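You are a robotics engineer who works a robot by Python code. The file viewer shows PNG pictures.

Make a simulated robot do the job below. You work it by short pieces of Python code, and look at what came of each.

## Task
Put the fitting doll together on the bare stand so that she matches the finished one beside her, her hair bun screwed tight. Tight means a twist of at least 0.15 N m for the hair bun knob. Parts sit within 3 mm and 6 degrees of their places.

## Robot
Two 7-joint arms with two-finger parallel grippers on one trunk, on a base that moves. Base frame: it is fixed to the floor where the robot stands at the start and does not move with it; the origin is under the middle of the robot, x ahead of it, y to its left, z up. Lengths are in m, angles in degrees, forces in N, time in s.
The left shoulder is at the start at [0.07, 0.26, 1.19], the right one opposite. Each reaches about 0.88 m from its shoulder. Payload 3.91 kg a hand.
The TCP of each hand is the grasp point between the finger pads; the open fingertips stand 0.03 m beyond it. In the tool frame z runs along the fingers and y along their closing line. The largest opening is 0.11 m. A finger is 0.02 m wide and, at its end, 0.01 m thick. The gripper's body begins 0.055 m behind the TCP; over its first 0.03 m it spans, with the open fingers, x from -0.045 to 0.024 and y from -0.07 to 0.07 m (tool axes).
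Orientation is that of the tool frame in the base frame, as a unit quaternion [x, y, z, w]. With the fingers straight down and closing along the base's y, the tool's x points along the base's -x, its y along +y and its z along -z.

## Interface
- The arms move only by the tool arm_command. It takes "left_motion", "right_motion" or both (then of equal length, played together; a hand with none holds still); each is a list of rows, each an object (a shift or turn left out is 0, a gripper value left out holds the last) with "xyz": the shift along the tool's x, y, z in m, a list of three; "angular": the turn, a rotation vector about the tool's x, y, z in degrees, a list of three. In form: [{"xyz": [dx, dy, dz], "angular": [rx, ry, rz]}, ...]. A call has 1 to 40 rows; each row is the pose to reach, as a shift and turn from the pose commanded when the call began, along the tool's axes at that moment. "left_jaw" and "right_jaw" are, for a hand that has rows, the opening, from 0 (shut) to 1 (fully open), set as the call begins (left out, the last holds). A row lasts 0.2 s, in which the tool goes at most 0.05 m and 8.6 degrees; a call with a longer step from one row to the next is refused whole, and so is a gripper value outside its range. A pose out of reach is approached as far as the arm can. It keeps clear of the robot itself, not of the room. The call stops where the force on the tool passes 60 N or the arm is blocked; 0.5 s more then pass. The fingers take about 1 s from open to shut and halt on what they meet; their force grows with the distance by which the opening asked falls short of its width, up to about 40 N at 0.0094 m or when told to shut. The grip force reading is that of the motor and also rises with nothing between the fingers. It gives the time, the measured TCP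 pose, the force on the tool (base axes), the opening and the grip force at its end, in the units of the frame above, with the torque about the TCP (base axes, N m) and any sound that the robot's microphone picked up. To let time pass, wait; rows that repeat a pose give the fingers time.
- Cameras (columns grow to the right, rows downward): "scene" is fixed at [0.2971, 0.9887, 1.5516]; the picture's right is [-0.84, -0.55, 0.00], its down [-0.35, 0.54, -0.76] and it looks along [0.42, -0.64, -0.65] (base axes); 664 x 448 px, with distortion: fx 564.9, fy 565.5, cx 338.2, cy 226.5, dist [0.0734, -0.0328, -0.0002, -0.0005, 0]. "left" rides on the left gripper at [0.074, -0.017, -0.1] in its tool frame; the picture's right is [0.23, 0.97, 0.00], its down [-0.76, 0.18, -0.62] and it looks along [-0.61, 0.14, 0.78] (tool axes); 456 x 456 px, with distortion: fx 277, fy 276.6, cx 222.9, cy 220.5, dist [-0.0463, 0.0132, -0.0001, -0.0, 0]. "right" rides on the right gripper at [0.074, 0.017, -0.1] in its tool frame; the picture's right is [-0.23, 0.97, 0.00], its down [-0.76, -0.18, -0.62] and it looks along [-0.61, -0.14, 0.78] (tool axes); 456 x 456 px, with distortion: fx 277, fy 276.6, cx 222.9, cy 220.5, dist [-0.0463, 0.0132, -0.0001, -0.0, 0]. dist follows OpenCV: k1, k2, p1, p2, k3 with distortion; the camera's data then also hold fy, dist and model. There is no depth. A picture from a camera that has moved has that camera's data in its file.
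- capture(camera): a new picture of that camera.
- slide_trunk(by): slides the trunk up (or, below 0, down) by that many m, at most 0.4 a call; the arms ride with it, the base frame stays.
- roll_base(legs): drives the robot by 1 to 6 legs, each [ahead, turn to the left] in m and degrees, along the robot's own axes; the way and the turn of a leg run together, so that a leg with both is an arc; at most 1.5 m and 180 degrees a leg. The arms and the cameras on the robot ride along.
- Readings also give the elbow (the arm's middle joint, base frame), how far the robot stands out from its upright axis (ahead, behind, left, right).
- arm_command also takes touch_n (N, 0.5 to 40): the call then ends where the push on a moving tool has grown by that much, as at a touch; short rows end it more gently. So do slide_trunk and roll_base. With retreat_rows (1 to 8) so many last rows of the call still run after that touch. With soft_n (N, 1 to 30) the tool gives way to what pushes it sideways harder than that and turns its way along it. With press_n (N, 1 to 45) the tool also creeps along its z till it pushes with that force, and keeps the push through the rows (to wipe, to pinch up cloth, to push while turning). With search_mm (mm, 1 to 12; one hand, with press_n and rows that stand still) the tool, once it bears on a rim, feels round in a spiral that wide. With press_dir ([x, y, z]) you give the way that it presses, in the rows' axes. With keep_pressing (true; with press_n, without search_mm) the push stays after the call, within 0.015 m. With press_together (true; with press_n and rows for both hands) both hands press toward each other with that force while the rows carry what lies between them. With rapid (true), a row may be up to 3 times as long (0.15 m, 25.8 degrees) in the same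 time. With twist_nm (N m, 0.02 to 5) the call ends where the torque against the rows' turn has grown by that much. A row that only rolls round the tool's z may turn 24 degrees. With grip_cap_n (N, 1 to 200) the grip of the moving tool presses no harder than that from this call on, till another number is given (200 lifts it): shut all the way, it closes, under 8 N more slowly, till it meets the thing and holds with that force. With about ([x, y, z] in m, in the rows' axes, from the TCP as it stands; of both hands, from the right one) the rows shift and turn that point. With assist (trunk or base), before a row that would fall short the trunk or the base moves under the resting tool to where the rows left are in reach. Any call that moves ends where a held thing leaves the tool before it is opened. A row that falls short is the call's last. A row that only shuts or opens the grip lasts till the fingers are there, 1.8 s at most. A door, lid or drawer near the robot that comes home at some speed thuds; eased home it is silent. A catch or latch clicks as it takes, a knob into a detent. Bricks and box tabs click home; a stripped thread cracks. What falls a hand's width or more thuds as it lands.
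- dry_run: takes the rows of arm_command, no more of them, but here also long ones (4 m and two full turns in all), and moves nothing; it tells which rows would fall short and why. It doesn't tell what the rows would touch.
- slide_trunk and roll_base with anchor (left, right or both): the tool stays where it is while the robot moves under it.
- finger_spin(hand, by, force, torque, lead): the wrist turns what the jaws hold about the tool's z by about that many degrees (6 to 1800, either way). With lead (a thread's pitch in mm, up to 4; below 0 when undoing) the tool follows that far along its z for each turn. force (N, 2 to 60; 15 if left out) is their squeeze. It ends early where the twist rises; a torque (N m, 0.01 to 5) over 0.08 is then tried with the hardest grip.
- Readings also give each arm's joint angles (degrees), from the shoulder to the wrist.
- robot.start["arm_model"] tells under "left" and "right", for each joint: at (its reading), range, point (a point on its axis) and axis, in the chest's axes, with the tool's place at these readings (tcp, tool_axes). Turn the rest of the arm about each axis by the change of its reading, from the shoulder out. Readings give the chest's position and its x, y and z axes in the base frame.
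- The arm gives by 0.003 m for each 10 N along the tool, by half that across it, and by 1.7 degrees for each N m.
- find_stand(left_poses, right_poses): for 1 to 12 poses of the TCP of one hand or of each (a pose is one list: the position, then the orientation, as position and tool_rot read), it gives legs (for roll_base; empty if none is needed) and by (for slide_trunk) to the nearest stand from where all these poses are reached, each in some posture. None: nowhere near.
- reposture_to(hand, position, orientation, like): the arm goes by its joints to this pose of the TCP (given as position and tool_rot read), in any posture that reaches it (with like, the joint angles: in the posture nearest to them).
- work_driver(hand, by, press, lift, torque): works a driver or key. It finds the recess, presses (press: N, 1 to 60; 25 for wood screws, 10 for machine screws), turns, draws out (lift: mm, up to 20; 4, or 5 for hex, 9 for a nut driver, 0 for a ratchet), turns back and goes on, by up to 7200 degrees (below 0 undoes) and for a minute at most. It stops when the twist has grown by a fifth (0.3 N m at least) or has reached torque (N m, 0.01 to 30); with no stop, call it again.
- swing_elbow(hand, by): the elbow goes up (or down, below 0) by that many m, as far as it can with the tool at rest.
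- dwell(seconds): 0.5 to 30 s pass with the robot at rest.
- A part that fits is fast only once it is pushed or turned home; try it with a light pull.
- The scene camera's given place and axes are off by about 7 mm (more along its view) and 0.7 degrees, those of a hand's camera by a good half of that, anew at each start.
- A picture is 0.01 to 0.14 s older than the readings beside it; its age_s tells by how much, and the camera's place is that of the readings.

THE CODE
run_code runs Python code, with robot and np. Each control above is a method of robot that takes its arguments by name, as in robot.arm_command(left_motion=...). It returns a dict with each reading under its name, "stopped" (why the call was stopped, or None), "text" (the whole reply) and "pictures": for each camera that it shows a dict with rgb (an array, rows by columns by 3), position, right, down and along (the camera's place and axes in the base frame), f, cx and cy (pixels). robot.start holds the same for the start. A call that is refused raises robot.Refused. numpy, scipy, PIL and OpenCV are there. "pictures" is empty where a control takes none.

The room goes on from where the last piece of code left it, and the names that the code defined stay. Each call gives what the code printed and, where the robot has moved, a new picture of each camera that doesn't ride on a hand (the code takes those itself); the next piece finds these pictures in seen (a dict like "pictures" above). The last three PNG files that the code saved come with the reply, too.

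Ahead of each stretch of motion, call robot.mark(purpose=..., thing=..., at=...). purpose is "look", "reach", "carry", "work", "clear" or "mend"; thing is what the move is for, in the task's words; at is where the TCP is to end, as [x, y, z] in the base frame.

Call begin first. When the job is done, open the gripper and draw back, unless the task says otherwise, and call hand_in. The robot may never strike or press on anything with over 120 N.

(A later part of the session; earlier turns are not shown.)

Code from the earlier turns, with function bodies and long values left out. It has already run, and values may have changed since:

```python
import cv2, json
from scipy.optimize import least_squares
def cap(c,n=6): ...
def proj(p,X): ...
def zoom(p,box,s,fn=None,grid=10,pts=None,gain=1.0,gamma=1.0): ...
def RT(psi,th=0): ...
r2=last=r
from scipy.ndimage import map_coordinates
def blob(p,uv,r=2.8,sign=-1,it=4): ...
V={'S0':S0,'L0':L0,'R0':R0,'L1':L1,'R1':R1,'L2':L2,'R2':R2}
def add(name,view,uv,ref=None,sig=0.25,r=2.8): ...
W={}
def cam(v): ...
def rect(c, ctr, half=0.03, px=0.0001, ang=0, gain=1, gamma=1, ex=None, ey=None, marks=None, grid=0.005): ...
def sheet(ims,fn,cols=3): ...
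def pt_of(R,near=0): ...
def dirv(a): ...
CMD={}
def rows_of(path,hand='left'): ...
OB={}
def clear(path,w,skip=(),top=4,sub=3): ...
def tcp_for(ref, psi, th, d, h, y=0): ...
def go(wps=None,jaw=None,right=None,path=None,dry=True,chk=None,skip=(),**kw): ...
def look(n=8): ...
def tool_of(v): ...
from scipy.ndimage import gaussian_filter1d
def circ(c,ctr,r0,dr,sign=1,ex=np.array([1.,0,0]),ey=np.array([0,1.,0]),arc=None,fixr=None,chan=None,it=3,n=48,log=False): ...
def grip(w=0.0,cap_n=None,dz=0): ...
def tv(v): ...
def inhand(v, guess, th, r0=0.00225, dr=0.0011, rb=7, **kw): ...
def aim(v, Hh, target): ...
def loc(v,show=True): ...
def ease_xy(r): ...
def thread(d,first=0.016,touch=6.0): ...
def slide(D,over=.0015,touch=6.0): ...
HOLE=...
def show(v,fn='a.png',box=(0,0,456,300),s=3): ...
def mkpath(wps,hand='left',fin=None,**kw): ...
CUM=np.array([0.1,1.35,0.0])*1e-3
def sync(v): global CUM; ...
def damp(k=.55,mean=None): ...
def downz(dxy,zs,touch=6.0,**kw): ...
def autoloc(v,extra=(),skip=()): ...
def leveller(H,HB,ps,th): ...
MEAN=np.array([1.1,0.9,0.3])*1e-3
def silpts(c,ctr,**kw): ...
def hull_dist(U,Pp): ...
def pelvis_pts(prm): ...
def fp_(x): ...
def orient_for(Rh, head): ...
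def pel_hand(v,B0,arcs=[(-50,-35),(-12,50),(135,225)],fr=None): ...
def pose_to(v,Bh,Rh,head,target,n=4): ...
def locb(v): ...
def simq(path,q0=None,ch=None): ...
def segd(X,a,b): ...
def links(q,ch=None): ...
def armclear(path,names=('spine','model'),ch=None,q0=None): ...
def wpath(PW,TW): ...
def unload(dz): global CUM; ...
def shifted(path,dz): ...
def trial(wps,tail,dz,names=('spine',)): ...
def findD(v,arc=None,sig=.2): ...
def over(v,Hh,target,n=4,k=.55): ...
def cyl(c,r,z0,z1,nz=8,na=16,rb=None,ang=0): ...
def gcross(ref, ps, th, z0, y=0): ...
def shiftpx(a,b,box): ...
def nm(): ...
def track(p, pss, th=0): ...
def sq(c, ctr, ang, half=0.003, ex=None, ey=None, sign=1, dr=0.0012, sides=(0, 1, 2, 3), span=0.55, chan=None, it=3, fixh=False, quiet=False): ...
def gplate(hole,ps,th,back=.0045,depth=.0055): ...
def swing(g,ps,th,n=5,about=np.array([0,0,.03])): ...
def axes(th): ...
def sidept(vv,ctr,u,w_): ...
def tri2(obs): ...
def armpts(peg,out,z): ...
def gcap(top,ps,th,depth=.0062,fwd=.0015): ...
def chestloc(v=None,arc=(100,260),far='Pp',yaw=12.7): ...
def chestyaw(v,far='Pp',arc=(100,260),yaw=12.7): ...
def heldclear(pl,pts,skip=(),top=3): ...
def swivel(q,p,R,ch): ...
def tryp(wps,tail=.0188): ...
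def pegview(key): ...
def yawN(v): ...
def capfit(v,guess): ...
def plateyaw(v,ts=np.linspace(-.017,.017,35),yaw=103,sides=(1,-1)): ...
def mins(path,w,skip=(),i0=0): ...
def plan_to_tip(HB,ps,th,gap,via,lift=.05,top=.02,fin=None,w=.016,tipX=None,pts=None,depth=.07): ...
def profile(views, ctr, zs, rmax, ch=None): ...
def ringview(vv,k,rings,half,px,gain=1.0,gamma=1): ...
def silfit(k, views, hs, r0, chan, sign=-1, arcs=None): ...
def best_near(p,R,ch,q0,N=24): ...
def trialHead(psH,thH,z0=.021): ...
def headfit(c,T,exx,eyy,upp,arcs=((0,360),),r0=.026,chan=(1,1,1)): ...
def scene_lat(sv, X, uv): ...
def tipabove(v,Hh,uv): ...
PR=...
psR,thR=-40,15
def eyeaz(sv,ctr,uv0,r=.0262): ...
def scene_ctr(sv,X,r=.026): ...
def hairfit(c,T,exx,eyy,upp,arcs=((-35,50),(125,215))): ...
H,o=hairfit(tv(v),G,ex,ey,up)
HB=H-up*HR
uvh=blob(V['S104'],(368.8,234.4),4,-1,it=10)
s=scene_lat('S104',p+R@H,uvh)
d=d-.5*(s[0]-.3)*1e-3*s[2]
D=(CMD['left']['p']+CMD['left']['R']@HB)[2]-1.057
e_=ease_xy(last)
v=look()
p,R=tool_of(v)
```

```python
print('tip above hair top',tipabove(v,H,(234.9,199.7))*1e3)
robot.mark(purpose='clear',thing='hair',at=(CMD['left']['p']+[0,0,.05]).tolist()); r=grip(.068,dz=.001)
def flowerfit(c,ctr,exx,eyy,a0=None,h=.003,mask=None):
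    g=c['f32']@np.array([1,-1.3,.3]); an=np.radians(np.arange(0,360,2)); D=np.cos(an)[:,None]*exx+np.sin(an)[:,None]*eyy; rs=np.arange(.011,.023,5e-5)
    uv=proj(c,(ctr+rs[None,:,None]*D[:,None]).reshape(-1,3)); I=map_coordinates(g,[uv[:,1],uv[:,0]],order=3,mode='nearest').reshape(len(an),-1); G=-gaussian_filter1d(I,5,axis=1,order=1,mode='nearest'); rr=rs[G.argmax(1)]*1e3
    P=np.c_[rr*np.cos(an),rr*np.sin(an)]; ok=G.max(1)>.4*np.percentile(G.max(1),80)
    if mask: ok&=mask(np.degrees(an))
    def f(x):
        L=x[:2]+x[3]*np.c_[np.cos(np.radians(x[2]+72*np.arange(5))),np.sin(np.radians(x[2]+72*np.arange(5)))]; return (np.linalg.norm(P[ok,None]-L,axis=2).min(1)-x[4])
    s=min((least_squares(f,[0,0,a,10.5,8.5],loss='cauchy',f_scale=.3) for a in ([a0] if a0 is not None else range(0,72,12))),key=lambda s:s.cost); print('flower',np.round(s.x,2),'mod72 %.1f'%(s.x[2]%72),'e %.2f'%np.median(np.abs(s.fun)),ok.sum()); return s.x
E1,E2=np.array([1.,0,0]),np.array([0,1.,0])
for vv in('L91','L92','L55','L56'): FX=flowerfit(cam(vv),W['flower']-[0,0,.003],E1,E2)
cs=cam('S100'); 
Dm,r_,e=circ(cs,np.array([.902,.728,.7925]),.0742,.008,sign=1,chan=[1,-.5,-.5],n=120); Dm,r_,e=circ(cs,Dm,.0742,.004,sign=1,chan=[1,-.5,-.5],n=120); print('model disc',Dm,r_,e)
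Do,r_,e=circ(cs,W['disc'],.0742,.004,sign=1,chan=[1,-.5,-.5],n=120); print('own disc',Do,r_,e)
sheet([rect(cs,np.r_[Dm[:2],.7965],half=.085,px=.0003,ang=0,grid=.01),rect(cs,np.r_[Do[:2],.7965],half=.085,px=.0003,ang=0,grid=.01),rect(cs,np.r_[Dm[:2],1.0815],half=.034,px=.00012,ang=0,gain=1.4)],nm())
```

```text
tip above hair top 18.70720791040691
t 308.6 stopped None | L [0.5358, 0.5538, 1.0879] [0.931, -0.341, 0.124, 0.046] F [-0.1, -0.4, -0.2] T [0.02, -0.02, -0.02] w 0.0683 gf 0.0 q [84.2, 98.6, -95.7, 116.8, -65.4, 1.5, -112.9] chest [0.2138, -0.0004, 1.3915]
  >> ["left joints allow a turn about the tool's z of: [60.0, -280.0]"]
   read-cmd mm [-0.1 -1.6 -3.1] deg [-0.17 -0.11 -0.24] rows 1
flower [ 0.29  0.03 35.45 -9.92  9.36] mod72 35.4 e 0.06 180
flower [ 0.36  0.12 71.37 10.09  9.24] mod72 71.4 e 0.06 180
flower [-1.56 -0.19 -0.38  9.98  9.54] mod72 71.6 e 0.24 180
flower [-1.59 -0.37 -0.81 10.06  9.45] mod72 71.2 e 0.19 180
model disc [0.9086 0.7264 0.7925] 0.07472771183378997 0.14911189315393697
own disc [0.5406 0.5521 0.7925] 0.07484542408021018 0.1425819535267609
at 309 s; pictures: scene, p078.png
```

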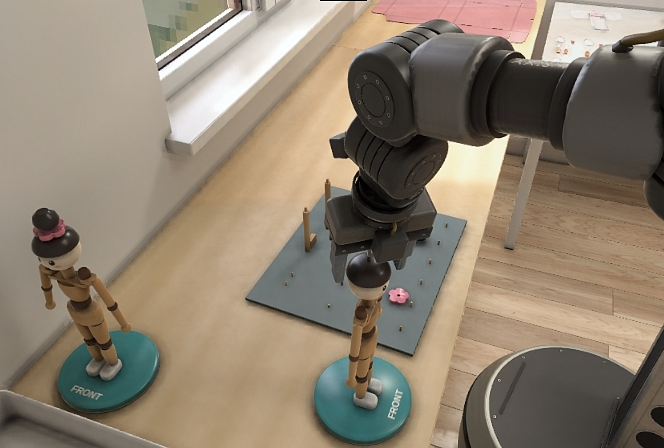

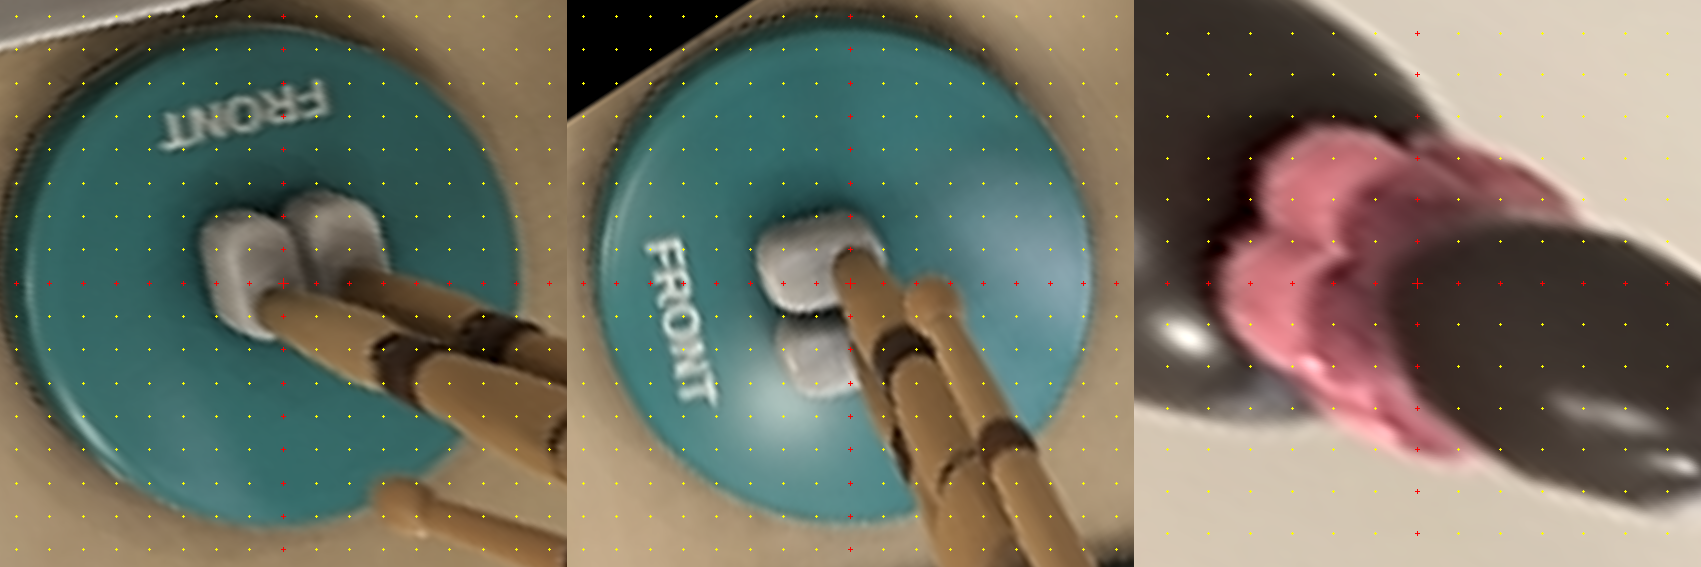

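```python
def flowerpts(ctr,a,zs):
    out=[]
    for k in range(5):
        L=ctr+.010*dirv(a+72*k)
        for t in np.arange(-73,74,6):
            for z in zs: out.append(np.r_[(L+.0093*dirv(a+72*k+t))[:2],z])
    return np.array(out)
F=sum(V[s]['f32'] for s in('S95','S100','S91','S82'))/4; cs=dict(cam('S100')); cs['f32']=F
pink=np.clip((F@np.array([1,-1.5,.5])-12)/28,0,1)
from scipy.optimize import minimize
def render(x,s=4):
    ctr=np.r_[Dm[:2],0]+x[0]*1e-3*dirv(67); M=np.zeros((90*s,90*s),np.uint8); org=np.array([10,195])
    for k in range(5):
        L=ctr+.010*dirv(x[2]+72*k); P=np.array([np.r_[(L+.0093*dirv(t))[:2],z+x[1]*1e-3] for t in range(0,360,10) for z in(1.0778,1.0852)]); uv=(proj(cs,P)-org+.5)*s
        cv2.fillConvexPoly(M,np.round(cv2.convexHull((uv*16).astype(np.int32))).astype(np.int32),255,shift=4)
    return cv2.resize(M,(90,90),interpolation=cv2.INTER_AREA)/255.
T=pink[195:285,10:100]; yy,xx=np.mgrid[195:285,10:100]; wgt=((xx-45.2)**2+(yy-219)**2>14.5**2)&(yy<246)
res_=[]
for a in range(0,72,4):
    s=minimize(lambda x:(((render([x[0],x[1],a])-T)*wgt)**2).sum(),[0,0],method='Nelder-Mead',options=dict(initial_simplex=[[0,0],[2,0],[0,2]],xatol=.1,fatol=.05)); res_.append((round(s.fun,1),a,np.round(s.x,1)))
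print(sorted(res_,key=lambda r:r[0])[:6])
_,a,x=min(res_,key=lambda r:r[0]); zoom(cs,(22,200,80,250),16,nm(),gain=1.4,grid=0,pts=proj(cs,flowerpts(np.r_[Dm[:2],0]+x[0]*1e-3*dirv(67),a,[1.0778+x[1]*1e-3,1.0852+x[1]*1e-3])))
# the model's front from its lettering, against our own
I1=np.array(rect(cs,np.r_[Dm[:2],.7965],half=.07,px=.0003,ang=13,grid=0))[...,0].astype(np.float32); best=[]
for da in np.arange(-4,4.1,.5):
    I2=np.array(rect(cs,np.r_[Do[:2],.7965],half=.07,px=.0003,ang=103.2+da,grid=0))[...,0].astype(np.float32); tpl=I2[35:110,130:335]; best.append((round(float(cv2.matchTemplate(I1[10:135,100:365],tpl,cv2.TM_CCOEFF_NORMED).max()),3),da))
print(sorted(best)[-3:])
```

```text
[(np.float64(4.9), 48, array([-0.9,  0.1])), (np.float64(6.8), 52, array([-1. ,  0.1])), (np.float64(7.2), 44, array([-0.9, -0. ])), (np.float64(11.2), 56, array([-1. ,  0.1])), (np.float64(12.4), 40, array([-1. ,  0.1])), (np.float64(17.1), 60, array([-1. ,  0.1]))]
[(0.96, np.float64(0.5)), (0.964, np.float64(-0.5)), (0.965, np.float64(0.0))]
at 309 s; pictures: p079.png
```

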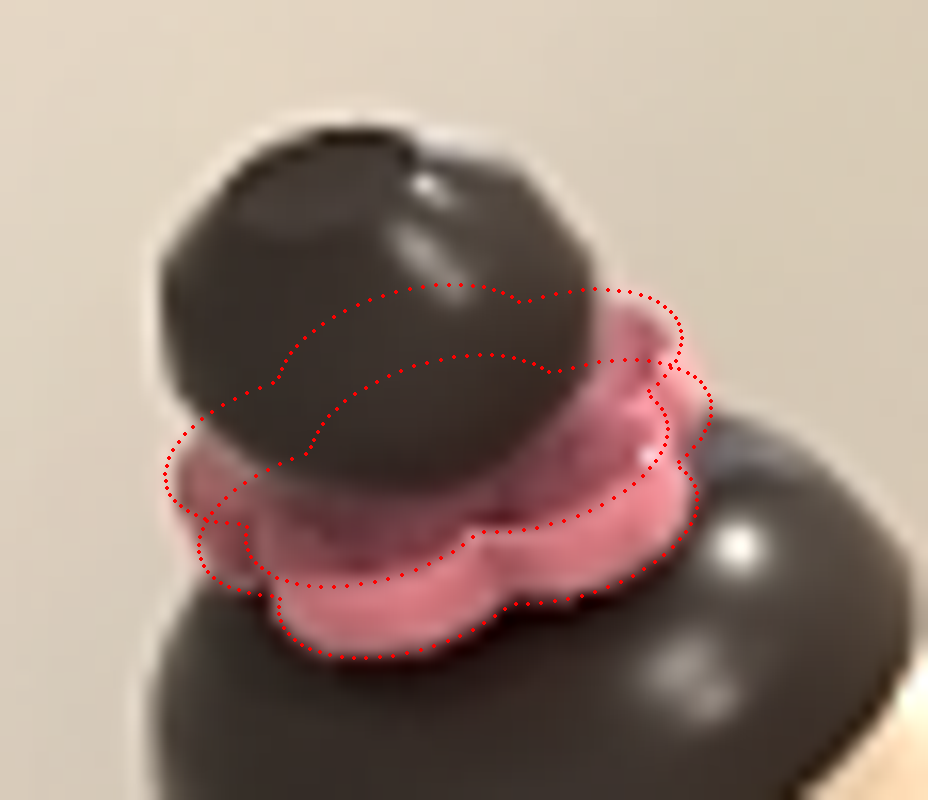

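```python
OB['hairD']=np.vstack([cyl(W['st'],r,1.0775-h,1.0775-h,1,36) for h,r in PR])
FA=71.4; ZBf=W['flower'][2]-.008; p0=CMD['left']['p']; top=p0+[0,0,.055]
def trialF(psF,thF):
    sgn=1 if abs(((psF-90-FA)+36)%72-36)<5 else -1
    gF=tcp_for(W['flower'],psF,thF,.0096,ZBf+.0008,y=-sgn*.00095); RF=RT(psF,thF)
    wps=[(top,psR,thR,.02),(np.r_[.585,.45,1.125],-32,15,.07),(gF+[0,0,.09],psF,thF,.06),(gF+[0,0,.010],psF,thF)]; pl=mkpath(wps)
    Hq=RF.T@(W['flower']-[0,0,.008]-gF); R2=RT(psF-3,thF); hv=W['st']+[0,0,.004]-R2@Hq; c0=dict(CMD['left']); CMD['left']=dict(p=gF,R=RF,psi=psF)
    pl2=mkpath([(gF+[0,0,.06],psF,thF,.04),(np.r_[.585,.45,hv[2]+.014],psF-2,thF,.08),(hv+[0,0,.014],psF-3,thF,.012),(hv,psF-3,thF)]); CMD['left']=c0
    print(psF,thF,sgn,mins(pl[:5],.06),mins(pl[3:],.05)); armclear(pl+[(gF,RF,psF)],names=('hairD','armN')); armclear(pl+[(gF,RF,psF)]+pl2,names=('hairD',)); clear([(gF,RF,psF)],.05)
    t_=robot.dry_run(left_motion=rows_of(pl+[(gF,RF,psF)]+pl2+[(hv-[0,0,.024],R2,0)]))['text']; print('   ',t_[:130]); return gF,pl,'every row' in t_
for a in[(-18.6,10),(-18.6,13),(-54.6,12)]: trialF(*a)
```

```text
-18.6 10 -1 {'hairD': (15.5, 1), 'spine': (23.0, 2), 'headD': (27.3, 1), 'neckD': (67.1, 1), 'capP': (68.4, 1), 'capN': (71.5, 1)} {'flower': (7.3, 10), 'pegs': (15.2, 10), 'hairD': (40.1, 3), 'armN': (46.1, 5), 'headD': (46.3, 3), 'spine': (47.8, 2)}
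arm clear {'hairD': (38, 'fore', 14), 'armN': (68, 'fore', 14)} end q [  50.   53. -104.  102.  -35.  -34.  -76.] min margin 8 err 0.0 elbow [0.47 0.54 1.23]
arm clear {'hairD': (38, 'fore', 14)} end q [ 89.  97. -88. 121. -81.   0. -87.] min margin 0 err 0.0 elbow [0.27 0.64 1.39]
clear: [('flower', np.float64(6.1), 'tip', 0), ('pegs', np.float64(15.3), 'tip', 0), ('armN', np.float64(50.2), 'body', 0), ('hips', np.float64(95.1), 'body', 0)]
    every row is in reach
-18.6 13 -1 {'hairD': (15.5, 1), 'spine': (23.0, 2), 'headD': (27.3, 1), 'neckD': (67.1, 1), 'capP': (68.3, 1), 'capN': (71.4, 1)} {'flower': (7.5, 10), 'pegs': (15.5, 10), 'hairD': (38.6, 3), 'armN': (44.1, 5), 'headD': (44.8, 3), 'spine': (46.8, 2)}
arm clear {'hairD': (33, 'fore', 14), 'armN': (61, 'fore', 14)} end q [  48.   55. -104.  103.  -30.  -35.  -79.] min margin 8 err 0.0 elbow [0.46 0.55 1.22]
arm clear {'hairD': (33, 'fore', 14)} end q [ 86.  99. -86. 122. -76.   0. -89.] min margin 4 err 0.0 elbow [0.25 0.64 1.4 ]
clear: [('flower', np.float64(6.1), 'tip', 0), ('pegs', np.float64(15.3), 'tip', 0), ('armN', np.float64(48.8), 'body', 0), ('hips', np.float64(92.7), 'body', 0)]
    every row is in reach
-54.6 12 1 {'hairD': (15.5, 1), 'spine': (23.0, 2), 'headD': (27.3, 1), 'neckD': (67.1, 1), 'capP': (68.3, 1), 'capN': (71.4, 1)} {'pegs': (1.6, 10), 'flower': (7.2, 10), 'hairD': (48.5, 3), 'spine': (54.7, 2), 'headD': (55.1, 3), 'armN': (59.9, 10)}
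arm clear {'hairD': (27, 'fore', 14), 'armN': (54, 'fore', 14)} end q [  50.   55. -104.   99.  -33.  -23. -115.] min margin 8 err 0.0 elbow [0.47 0.55 1.23]
arm clear {'hairD': (27, 'fore', 14)} end q [  87.   96.  -87.  115.  -81.    8. -128.] min margin 1 err 0.0 elbow [0.27 0.64 1.39]
clear: [('pegs', np.float64(-0.2), 'tip', 0), ('flower', np.float64(5.9), 'tip', 0), ('armN', np.float64(58.1), 'wrist', 0), ('hairD', np.float64(74.3), 'wrist', 0)]
    every row is in reach
at 309 s; pictures: scene
```

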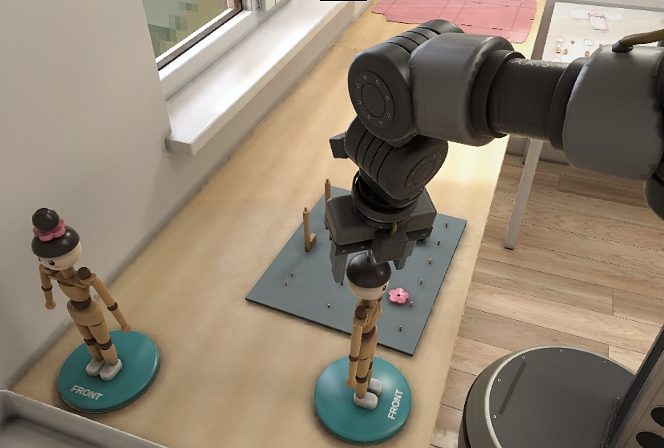

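```python
psF,thF=-18.6,11.5; gF,pl,ok=trialF(psF,thF); RF=RT(psF,thF); m=mins(pl,.068); print(m)
if ok and min(x[0] for x in m.values())>5:
    robot.mark(purpose='reach',thing='flower',at=gF.tolist()); r=go(path=pl,dry=False)
    v=look(); autoloc(v); show(v,nm()); FX=flowerfit(cam(v),W['flower']-[0,0,.003],E1,E2,a0=71.4)
    V['S108']=cap('scene',8); zoom(V['S108'],(320,240,420,420),6,nm())
```

```text
-18.6 11.5 -1 {'hairD': (15.5, 1), 'spine': (23.0, 2), 'headD': (27.3, 1), 'neckD': (67.1, 1), 'capP': (68.3, 1), 'capN': (71.4, 1)} {'flower': (7.4, 10), 'pegs': (15.3, 10), 'hairD': (39.3, 3), 'armN': (45.1, 5), 'headD': (45.6, 3), 'spine': (47.3, 2)}
arm clear {'hairD': (35, 'fore', 14), 'armN': (64, 'fore', 14)} end q [  49.   54. -104.  102.  -33.  -35.  -78.] min margin 8 err 0.0 elbow [0.47 0.55 1.22]
arm clear {'hairD': (35, 'fore', 14)} end q [ 87.  98. -87. 122. -78.   0. -88.] min margin 2 err 0.0 elbow [0.26 0.64 1.39]
clear: [('flower', np.float64(6.1), 'tip', 0), ('pegs', np.float64(15.3), 'tip', 0), ('armN', np.float64(49.4), 'body', 0), ('hips', np.float64(93.8), 'body', 0)]
    every row is in reach
{'pegs': (9.4, 13), 'flower': (15.7, 13), 'hairD': (17.5, 1), 'spine': (26.6, 2), 'headD': (28.6, 1), 'armN': (45.1, 8)}
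t 311.8 stopped None | L [0.5857, 0.3427, 0.8276] [0.981, -0.163, 0.1, 0.016] F [0.0, -0.7, 0.4] T [-0.02, -0.01, -0.01] w 0.0683 gf 0.1 q [50.4, 54.0, -104.2, 103.6, -33.6, -35.3, -76.4] chest [0.2136, -0.0006, 1.392]
  >> ["left joints allow a turn about the tool's z of: [110.0, -290.0]"]
   read-cmd mm [ 0.  -2.5 -2.6] deg [ 0.02 -0.14 -0.26] rows 14
loc L107 [-1.8   0.13  0.3   0.    0.01 -0.  ] {'flower': [-0.0, 0.1]}
sync L107 [-1.33  0.21 -3.3 ] cum [-0.3  1.2 -0.4] [-18.72  11.68]
flower [-0.18 -0.19 71.57 10.    9.47] mod72 71.6 e 0.18 180
at 312 s; pictures: scene, p080.png, p081.png
```

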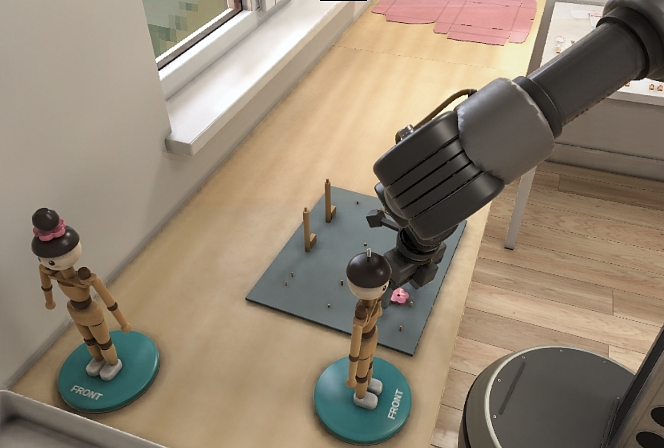

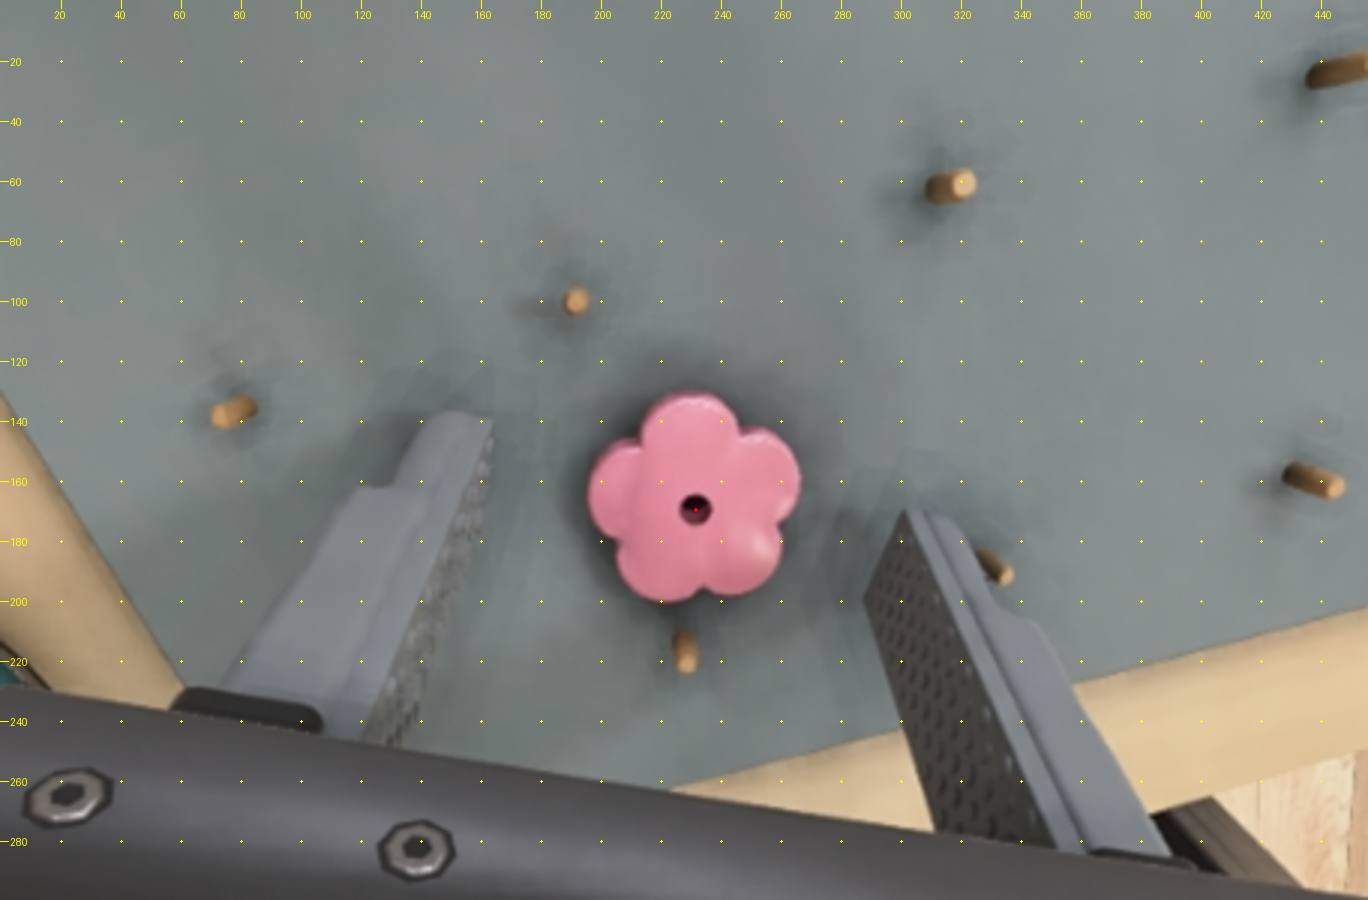

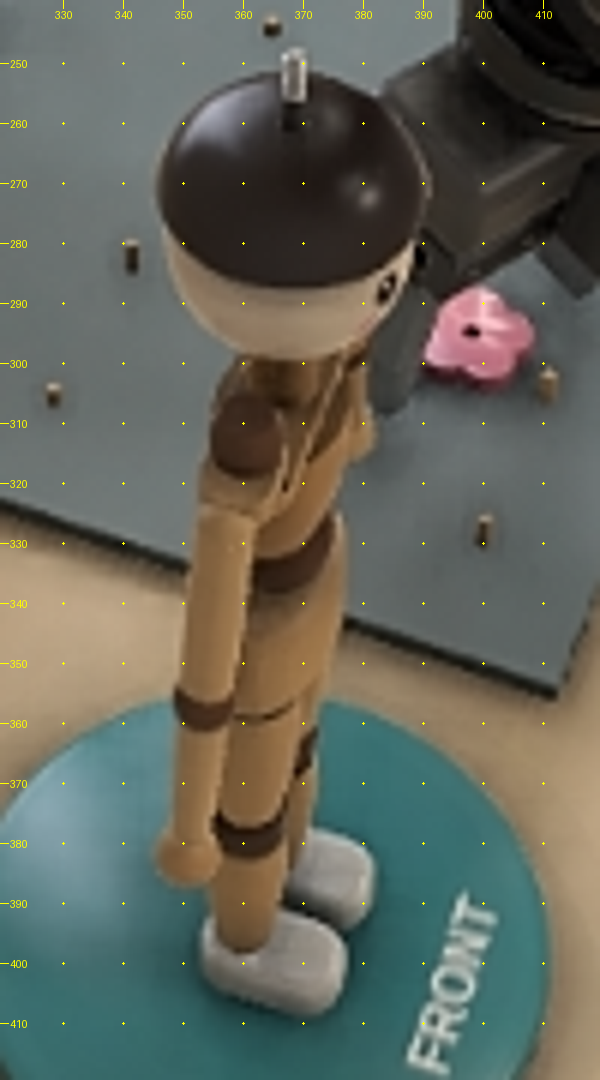

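```python
b=.55*(CUM-MEAN); print(b*1e3); c_=CMD['left']; tg=gF+b+[0,0,.0003]
r=go(path=[(c_['p']+(tg-c_['p'])*np.array([min(1,f*1.6)]*2+[f]),RF,psF) for f in(.35,.7,.9,1)],dry=False,touch_n=4,jaw=.047)
v=look(); autoloc(v); d=gF-CMD['left']['p']; print('to grasp',d*1e3,'Fz',last['left_wrist_force']); c_=CMD['left']
d=d*.7; d[2]=np.clip(d[2],-.0012,.001) if last['left_wrist_force'][2]<2 else .0008
r=go(path=[(c_['p']+d,c_['R'],c_['psi'])],jaw=0,dry=False,grip_cap_n=20)
v=look(); ex,ey,up=axes(thF); G=RF.T@(W['flower']-gF); vF=v
H,ex,ey,up=inhand(v,G,thF,r0=.0028,rb=7); print(G*1e3); FX=flowerfit(tv(v),H-up*.003,ex,ey,a0=18)
sheet([rect(tv(v),H,half=.03,px=.0001,ex=-ey,ey=ex,grid=.005)],nm())
```

```text
[-0.754   0.1458 -0.4056]
t 313.1 stopped None | L [0.5855, 0.3436, 0.8213] [0.982, -0.163, 0.099, 0.017] F [0.2, -0.2, -0.2] T [0.01, 0.01, -0.03] w 0.0469 gf 0.0 q [49.8, 53.5, -104.2, 102.3, -32.7, -34.8, -77.1] chest [0.2138, -0.0006, 1.392]
  >> ["left joints allow a turn about the tool's z of: [110.0, -360.0]"]
   read-cmd mm [ 0.6 -1.7  1.2] deg [-0.07 -0.   -0.26] rows 4
loc L108 [-1.14  0.07  0.27  0.    0.01 -0.  ] {'flower': [0.0, 0.1]}
sync L108 [ 0.77 -0.04  1.53] cum [0.5 1.1 1.1] [-18.81  11.5 ]
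to grasp [-0.0149 -0.1023 -1.4291] Fz [0.2, -0.2, -0.2]
t 313.8 stopped None | L [0.5869, 0.3439, 0.8189] [0.982, -0.163, 0.099, 0.017] F [0.3, 0.2, 1.1] T [-0.03, 0.0, -0.03] w 0.0354 gf 15.5 q [49.7, 53.4, -104.2, 102.0, -32.5, -34.7, -77.3] chest [0.2137, -0.0007, 1.392]
  >> ["left joints allow a turn about the tool's z of: [110.0, -360.0]"]
   read-cmd mm [ 1.2 -1.3 -1.7] deg [-0.07 -0.   -0.26] rows 1
in hand [ 0.65  0.17 24.82] r 2.75 e 0.04 px [230.6231 176.1318]
[ 0.8427  0.95   24.8585]
flower [-0.19 -0.19 18.39 10.34  9.35] mod72 18.4 e 0.23 178
at 314 s; pictures: scene, p082.png
```

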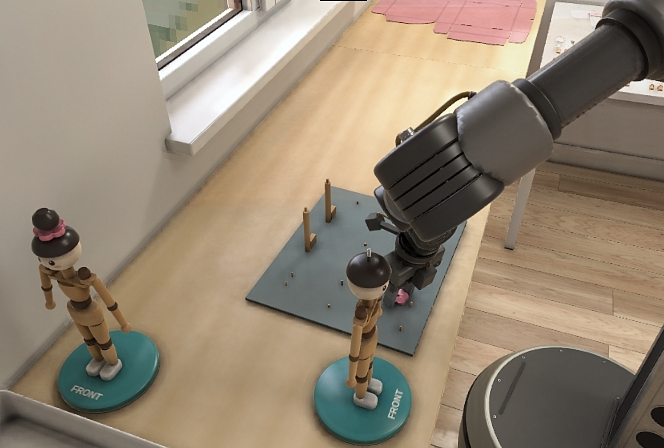

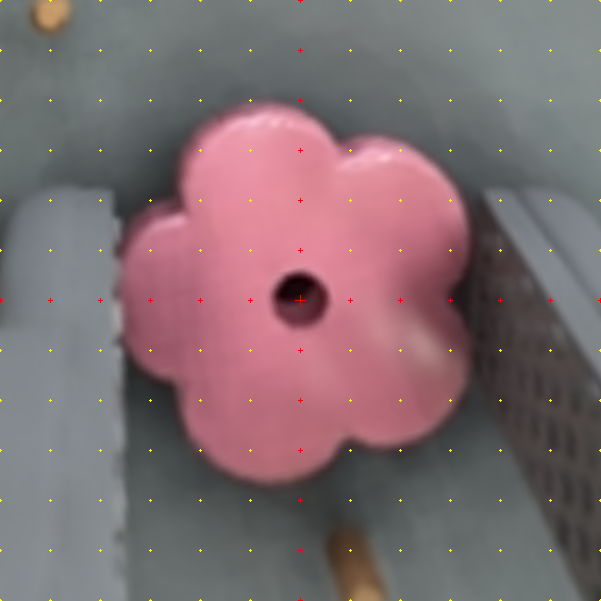

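```python
HF=.008; HB=H-up*HF; psF2=-22; HOLE.pop('flower',None); OB.pop('flower',None)
pl,ok=plan_to_tip(HB,psF2,thF,.0045,[(.5,(.025,0),.014,.6,.08)],lift=.06,top=.014,w=.0355,depth=.0185)
held=(flowerpts(W['flower'],71.4,[.788,.796])-CMD['left']['p'])@CMD['left']['R']; heldclear(pl[1:-2],held,top=4)
m=mins(pl,.0355)
if ok and min(x[0] for x in m.values())>10:
    robot.mark(purpose='carry',thing='flower',at=(pl[-1][0]-[0,0,.023]).tolist()); r=go(path=pl,dry=False)
    v=look(); findD(v); c=cam(v)
    zoom(V[v],(100,0,400,260),4,nm(),grid=20,pts=proj(c,[W['c1'],W['c3'],W['st']]))
    print('aim',aim(v,HB,W['st'])*1e3); FX=flowerfit(tv(v),H-up*.003,ex,ey,a0=18)
    V['S111']=cap('scene',8); zoom(V['S111'],(335,215,405,295),10,nm())
    sheet([rect(tv(v),H,half=.012,px=.00004,ex=-ey,ey=ex,grid=.002,gain=1.3)],nm())
```

```text
14 {'spine': (16.6, 13), 'pegs': (22.0, 1), 'hairD': (27.4, 13), 'armN': (41.6, 4), 'headD': (44.7, 13), 'capN': (49.6, 4)}
arm clear {'spine': (40, 'fore', 0), 'model': (337, 'fl', 16)} end q [ 84.  98. -90. 121. -73.  -2. -90.] min margin 2 err 0.0 elbow [0.26 0.64 1.39]
tail {'hairD': (6.6, 3), 'spine': (14.8, 2), 'headD': (21.7, 3), 'neckD': (60.0, 3), 'capP': (62.7, 3), 'capN': (65.0, 3)}
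every row is in reach
[[50, -135, -60], [48, -116, -21], [40, -86, 9], [23, -48, 19], [9, -19, 19], [0, -2, 15], [-1, 0, 7], [-1, 0, 5]]
held clear [('spine', 18, 10), ('pegs', 32, 0), ('hairD', 35, 10), ('headD', 54, 10)]
t 316.9 stopped None | L [0.5347, 0.554, 1.1306] [0.976, -0.191, 0.101, 0.02] F [0.0, 0.0, 0.3] T [0.01, -0.01, -0.02] w 0.035 gf 20.1 q [85.6, 98.0, -86.0, 122.1, -77.8, 0.0, -88.1] chest [0.2136, 0.0018, 1.3901]
  >> ["left joints allow a turn about the tool's z of: [80.0, -260.0]"]
   read-cmd mm [ 0.2 -0.5 -2.5] deg [-0.15 -0.29 -0.15] rows 14
disc L110 35 [ 0.14 -0.77  0.  ] r 74.84 e 0.05
aim [-0.7864 -0.1468 -3.1241]
flower [ 0.11 -0.16 19.14 10.27  9.34] mod72 19.1 e 0.25 160
at 317 s; pictures: scene, p083.png, p084.png, p085.png
```

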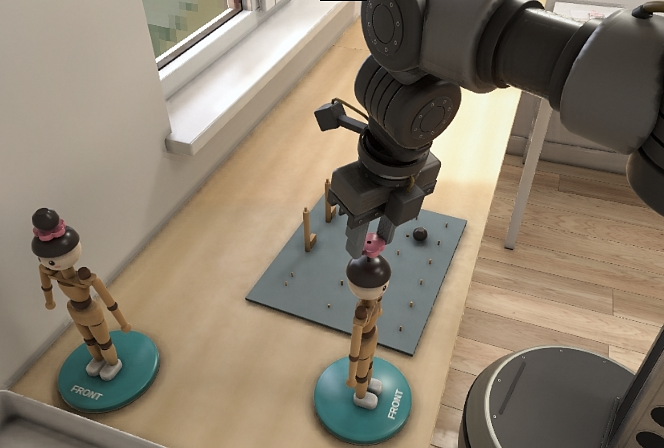

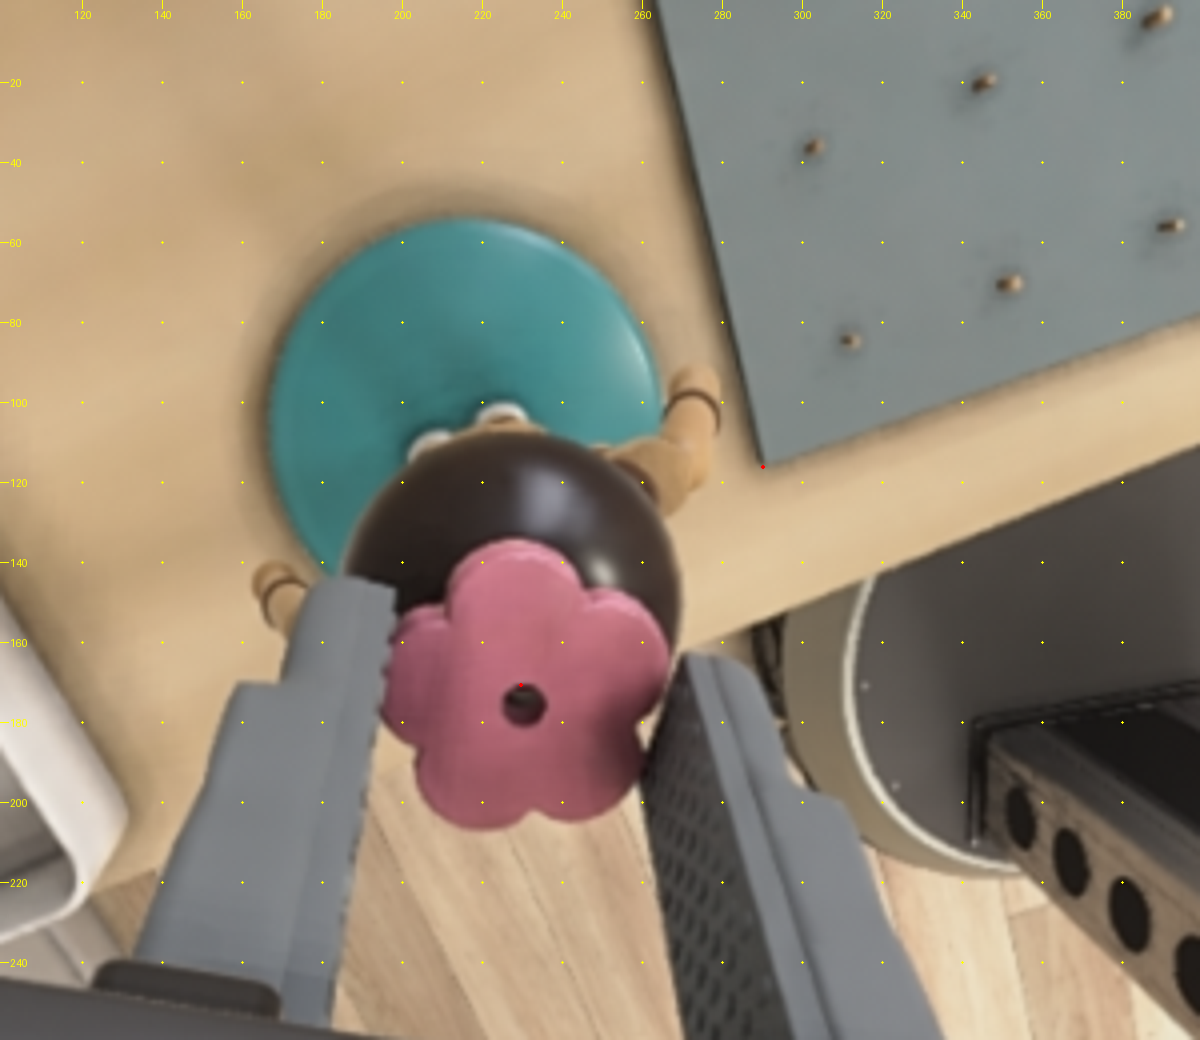

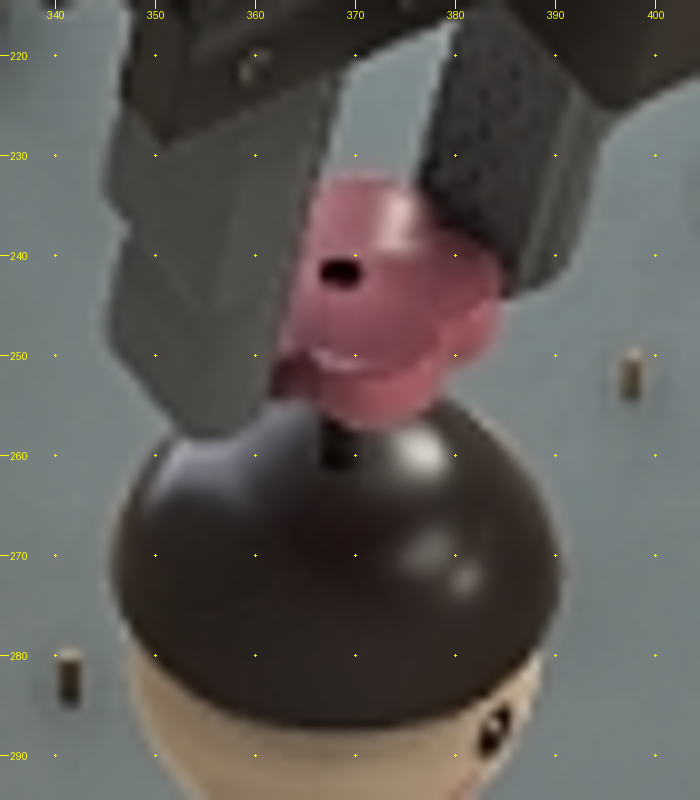

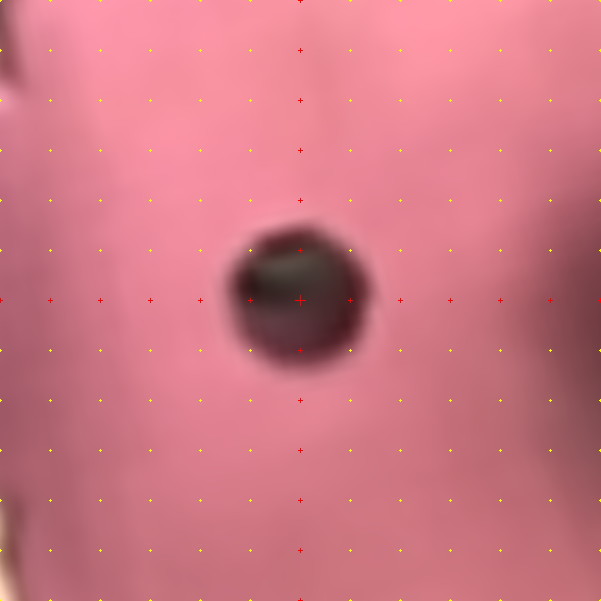

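```python
H2,_,_,_=inhand(v,H,thF,r0=.0028,rb=7); H=H2; HB=H-up*HF
add('c1',v,(290.6,115.8),sig=.7); loc(v,False); c=cam(v)
W['hairD']=np.r_[W['st'][:2],1.0595]; B,r2,e2=circ(c,W['hairD'],.0279,.002,sign=1,arc=[(psF2-80,psF2-40),(psF2-15,psF2+60)],n=120,log=True); print('hair rim',(B-W['hairD'])*1e3,r2,e2)
B,r2,e2=circ(c,W['hairD'],.0279,.002,sign=1,arc=[(psF2-80,psF2-40),(psF2-15,psF2+60)],n=120,log=True,fixr=.02795); print('hair rim',(B-W['hairD'])*1e3,r2,e2); add('hairD',v,proj(c,B),sig=.6); loc(v); sync(v)
p,R=tool_of(v); uvh=blob(V['S111'],(368.5,241.6),4,-1,it=10); s=scene_lat('S111',p+R@H,uvh); print(uvh,'hole by scene minus by hand',s)
d=aim(v,HB,W['st']); print('aim',d*1e3,'damp',damp()*1e3)
d=d-.5*(s[0]-.3)*1e-3*s[2]
r,dz=thread(d+damp(),first=.008,touch=5)
```

```text
in hand [ 0.75  0.13 24.84] r 2.77 e 0.04 px [230.5789 175.9337]
hair rim [ 0.7562 -0.2431  0.    ] 0.02774383782616238 0.08565744236937835
hair rim [ 0.5635 -0.0376  0.    ] 0.02795 0.08372523772616008
loc L110 [-0.34  0.56  0.2   0.02 -0.01 -0.  ] {'c1': [0.1, 0.2], 'disc': [-0.1, -0.1], 'hairD': [0.0, 0.5]}
sync L110 [ 0.97  0.62 -1.61] cum [ 1.5  1.7 -0.5] [-22.24  11.73]
[368.6274 241.7727] hole by scene minus by hand (np.float64(0.6092321005155148), np.float64(-0.1642923004501042), array([-0.8739, -0.4862,  0.    ]))
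aim [-0.5778 -0.7547 -3.3145] damp [0.2042 0.4614 0.    ]
t 318.5 stopped None | L [0.5347, 0.5528, 1.1193] [0.976, -0.191, 0.101, 0.02] F [0.1, -0.7, 0.1] T [0.0, 0.01, -0.03] w 0.035 gf 19.0 q [84.4, 98.1, -87.5, 121.9, -75.3, -1.2, -88.7] chest [0.2136, 0.0017, 1.3901]
  >> ["left joints allow a turn about the tool's z of: [80.0, -260.0]"]
   read-cmd mm [-0.5 -2.1 -0.8] deg [-0.15 -0.29 -0.15] rows 6
at 319 s; pictures: scene
```

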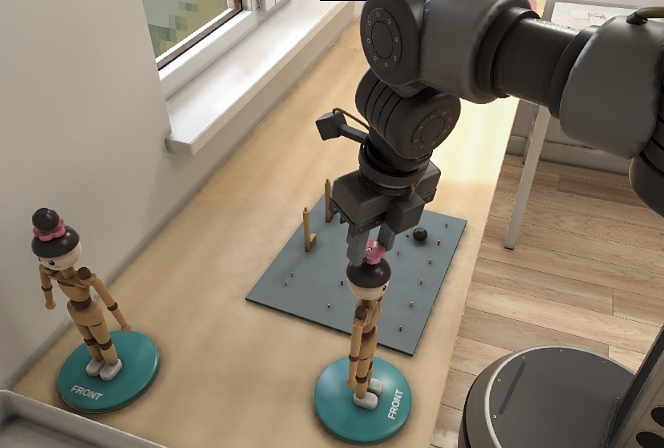

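```python
D=(CMD['left']['p']+CMD['left']['R']@HB)[2]-1.0773; print('to go',D)
r=slide(D,over=.0002,touch=5)
v=look(); findD(v); loc(v); p,R=tool_of(v); print('flower top z',(p+R@H)[2])
zoom(V[v],(200,150,270,210),12,nm(),grid=5,gain=1.2)
V['S112']=cap('scene',8); zoom(V['S112'],(330,225,410,325),8,nm(),gain=1.3)
```

```text
to go 0.010650235879640313
t 319.7 stopped stopped in row 3 (left hand): the force on the tool changed by as much as was asked; the commanded pose now lies on the row's line, as far along as the tool got | L [0.5339, 0.5529, 1.1157] [0.976, -0.191, 0.101, 0.02] F [0.5, -0.1, -0.5] T [0.01, -0.01, 0.0] w 0.035 gf 18.9 q [83.9, 98.0, -87.8, 121.5, -74.5, -1.5, -89.0] chest [0.2133, 0.0016, 1.3901]
  >> ["left joints allow a turn about the tool's z of: [80.0, -260.0]", "stopped in row 3 (left hand): the force on the tool changed by as much as was asked; the commanded pose now lies on the row's line, as far along as the tool got"]
   read-cmd mm [0. 0. 0.] deg [-0.15 -0.29 -0.15] rows 5
disc L111 35 [1.18 0.58 0.  ] r 74.54 e 0.08
loc L111 [-0.87 -0.4   0.07 -0.01  0.03  0.  ] {'disc': [0.1, 0.1]}
flower top z 1.0913006572025452
at 320 s; pictures: scene, p086.png, p087.png
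```

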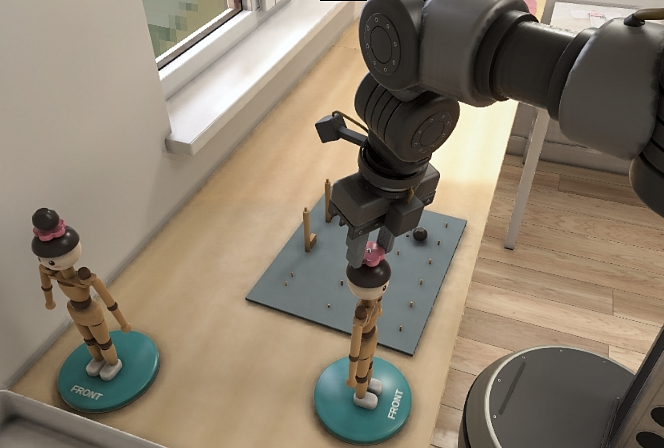

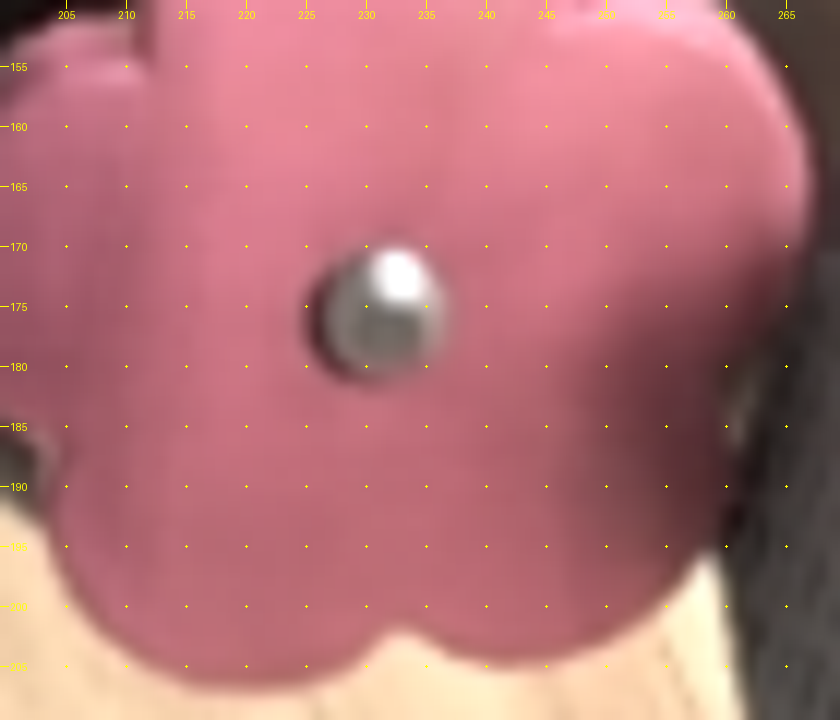

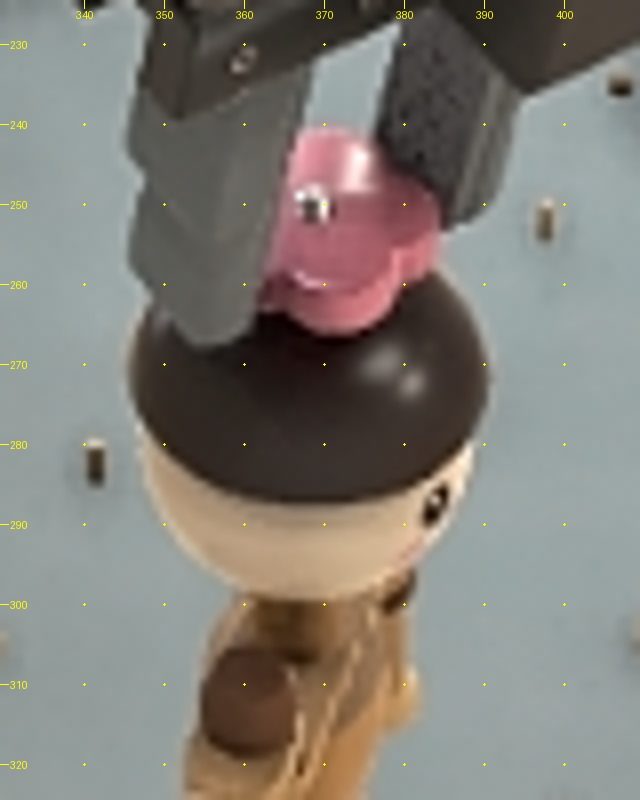

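```python
ta=tipabove(v,H,(231.3,177.6)); print('tip above flower top',ta*1e3)
r=downz([0,0],[.002,.004,.0058,.007,.0076],touch=7)
v=look(); findD(v); loc(v); p,R=tool_of(v); print('flower top z',(p+R@H)[2]); FX=flowerfit(tv(v),H-up*.003,ex,ey,a0=18); print('lobe at',(pt_of(R,-22)[0]+FX[2])%72)
zoom(V[v],(200,150,270,210),12,nm(),grid=5,gain=1.2)
V['S113']=cap('scene',8); zoom(V['S113'],(330,225,410,325),8,nm(),gain=1.3)
```

```text
tip above flower top 2.670585609473941
t 320.8 stopped stopped in row 3 (left hand): the force on the tool changed by as much as was asked; the commanded pose now lies on the row's line, as far along as the tool got | L [0.5339, 0.5527, 1.1155] [0.976, -0.191, 0.101, 0.02] F [0.1, 0.4, -0.6] T [0.03, 0.02, 0.0] w 0.035 gf 18.9 q [83.7, 97.9, -87.7, 121.6, -74.5, -1.5, -88.9] chest [0.2132, 0.0016, 1.39]
  >> ["left joints allow a turn about the tool's z of: [80.0, -260.0]", "stopped in row 3 (left hand): the force on the tool changed by as much as was asked; the commanded pose now lies on the row's line, as far along as the tool got"]
   read-cmd mm [0. 0. 0.] deg [-0.15 -0.29 -0.15] rows 5
disc L112 35 [0.93 0.41 0.  ] r 74.57 e 0.05
loc L112 [-0.67 -0.29  0.06 -0.01  0.02  0.  ] {'disc': [0.0, 0.1]}
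flower top z 1.0910833889077116
flower [-0.07 -0.19 18.96 10.07  9.56] mod72 19.0 e 0.22 161
lobe at 68.77115406512081
at 321 s; pictures: scene, p088.png, p089.png
```

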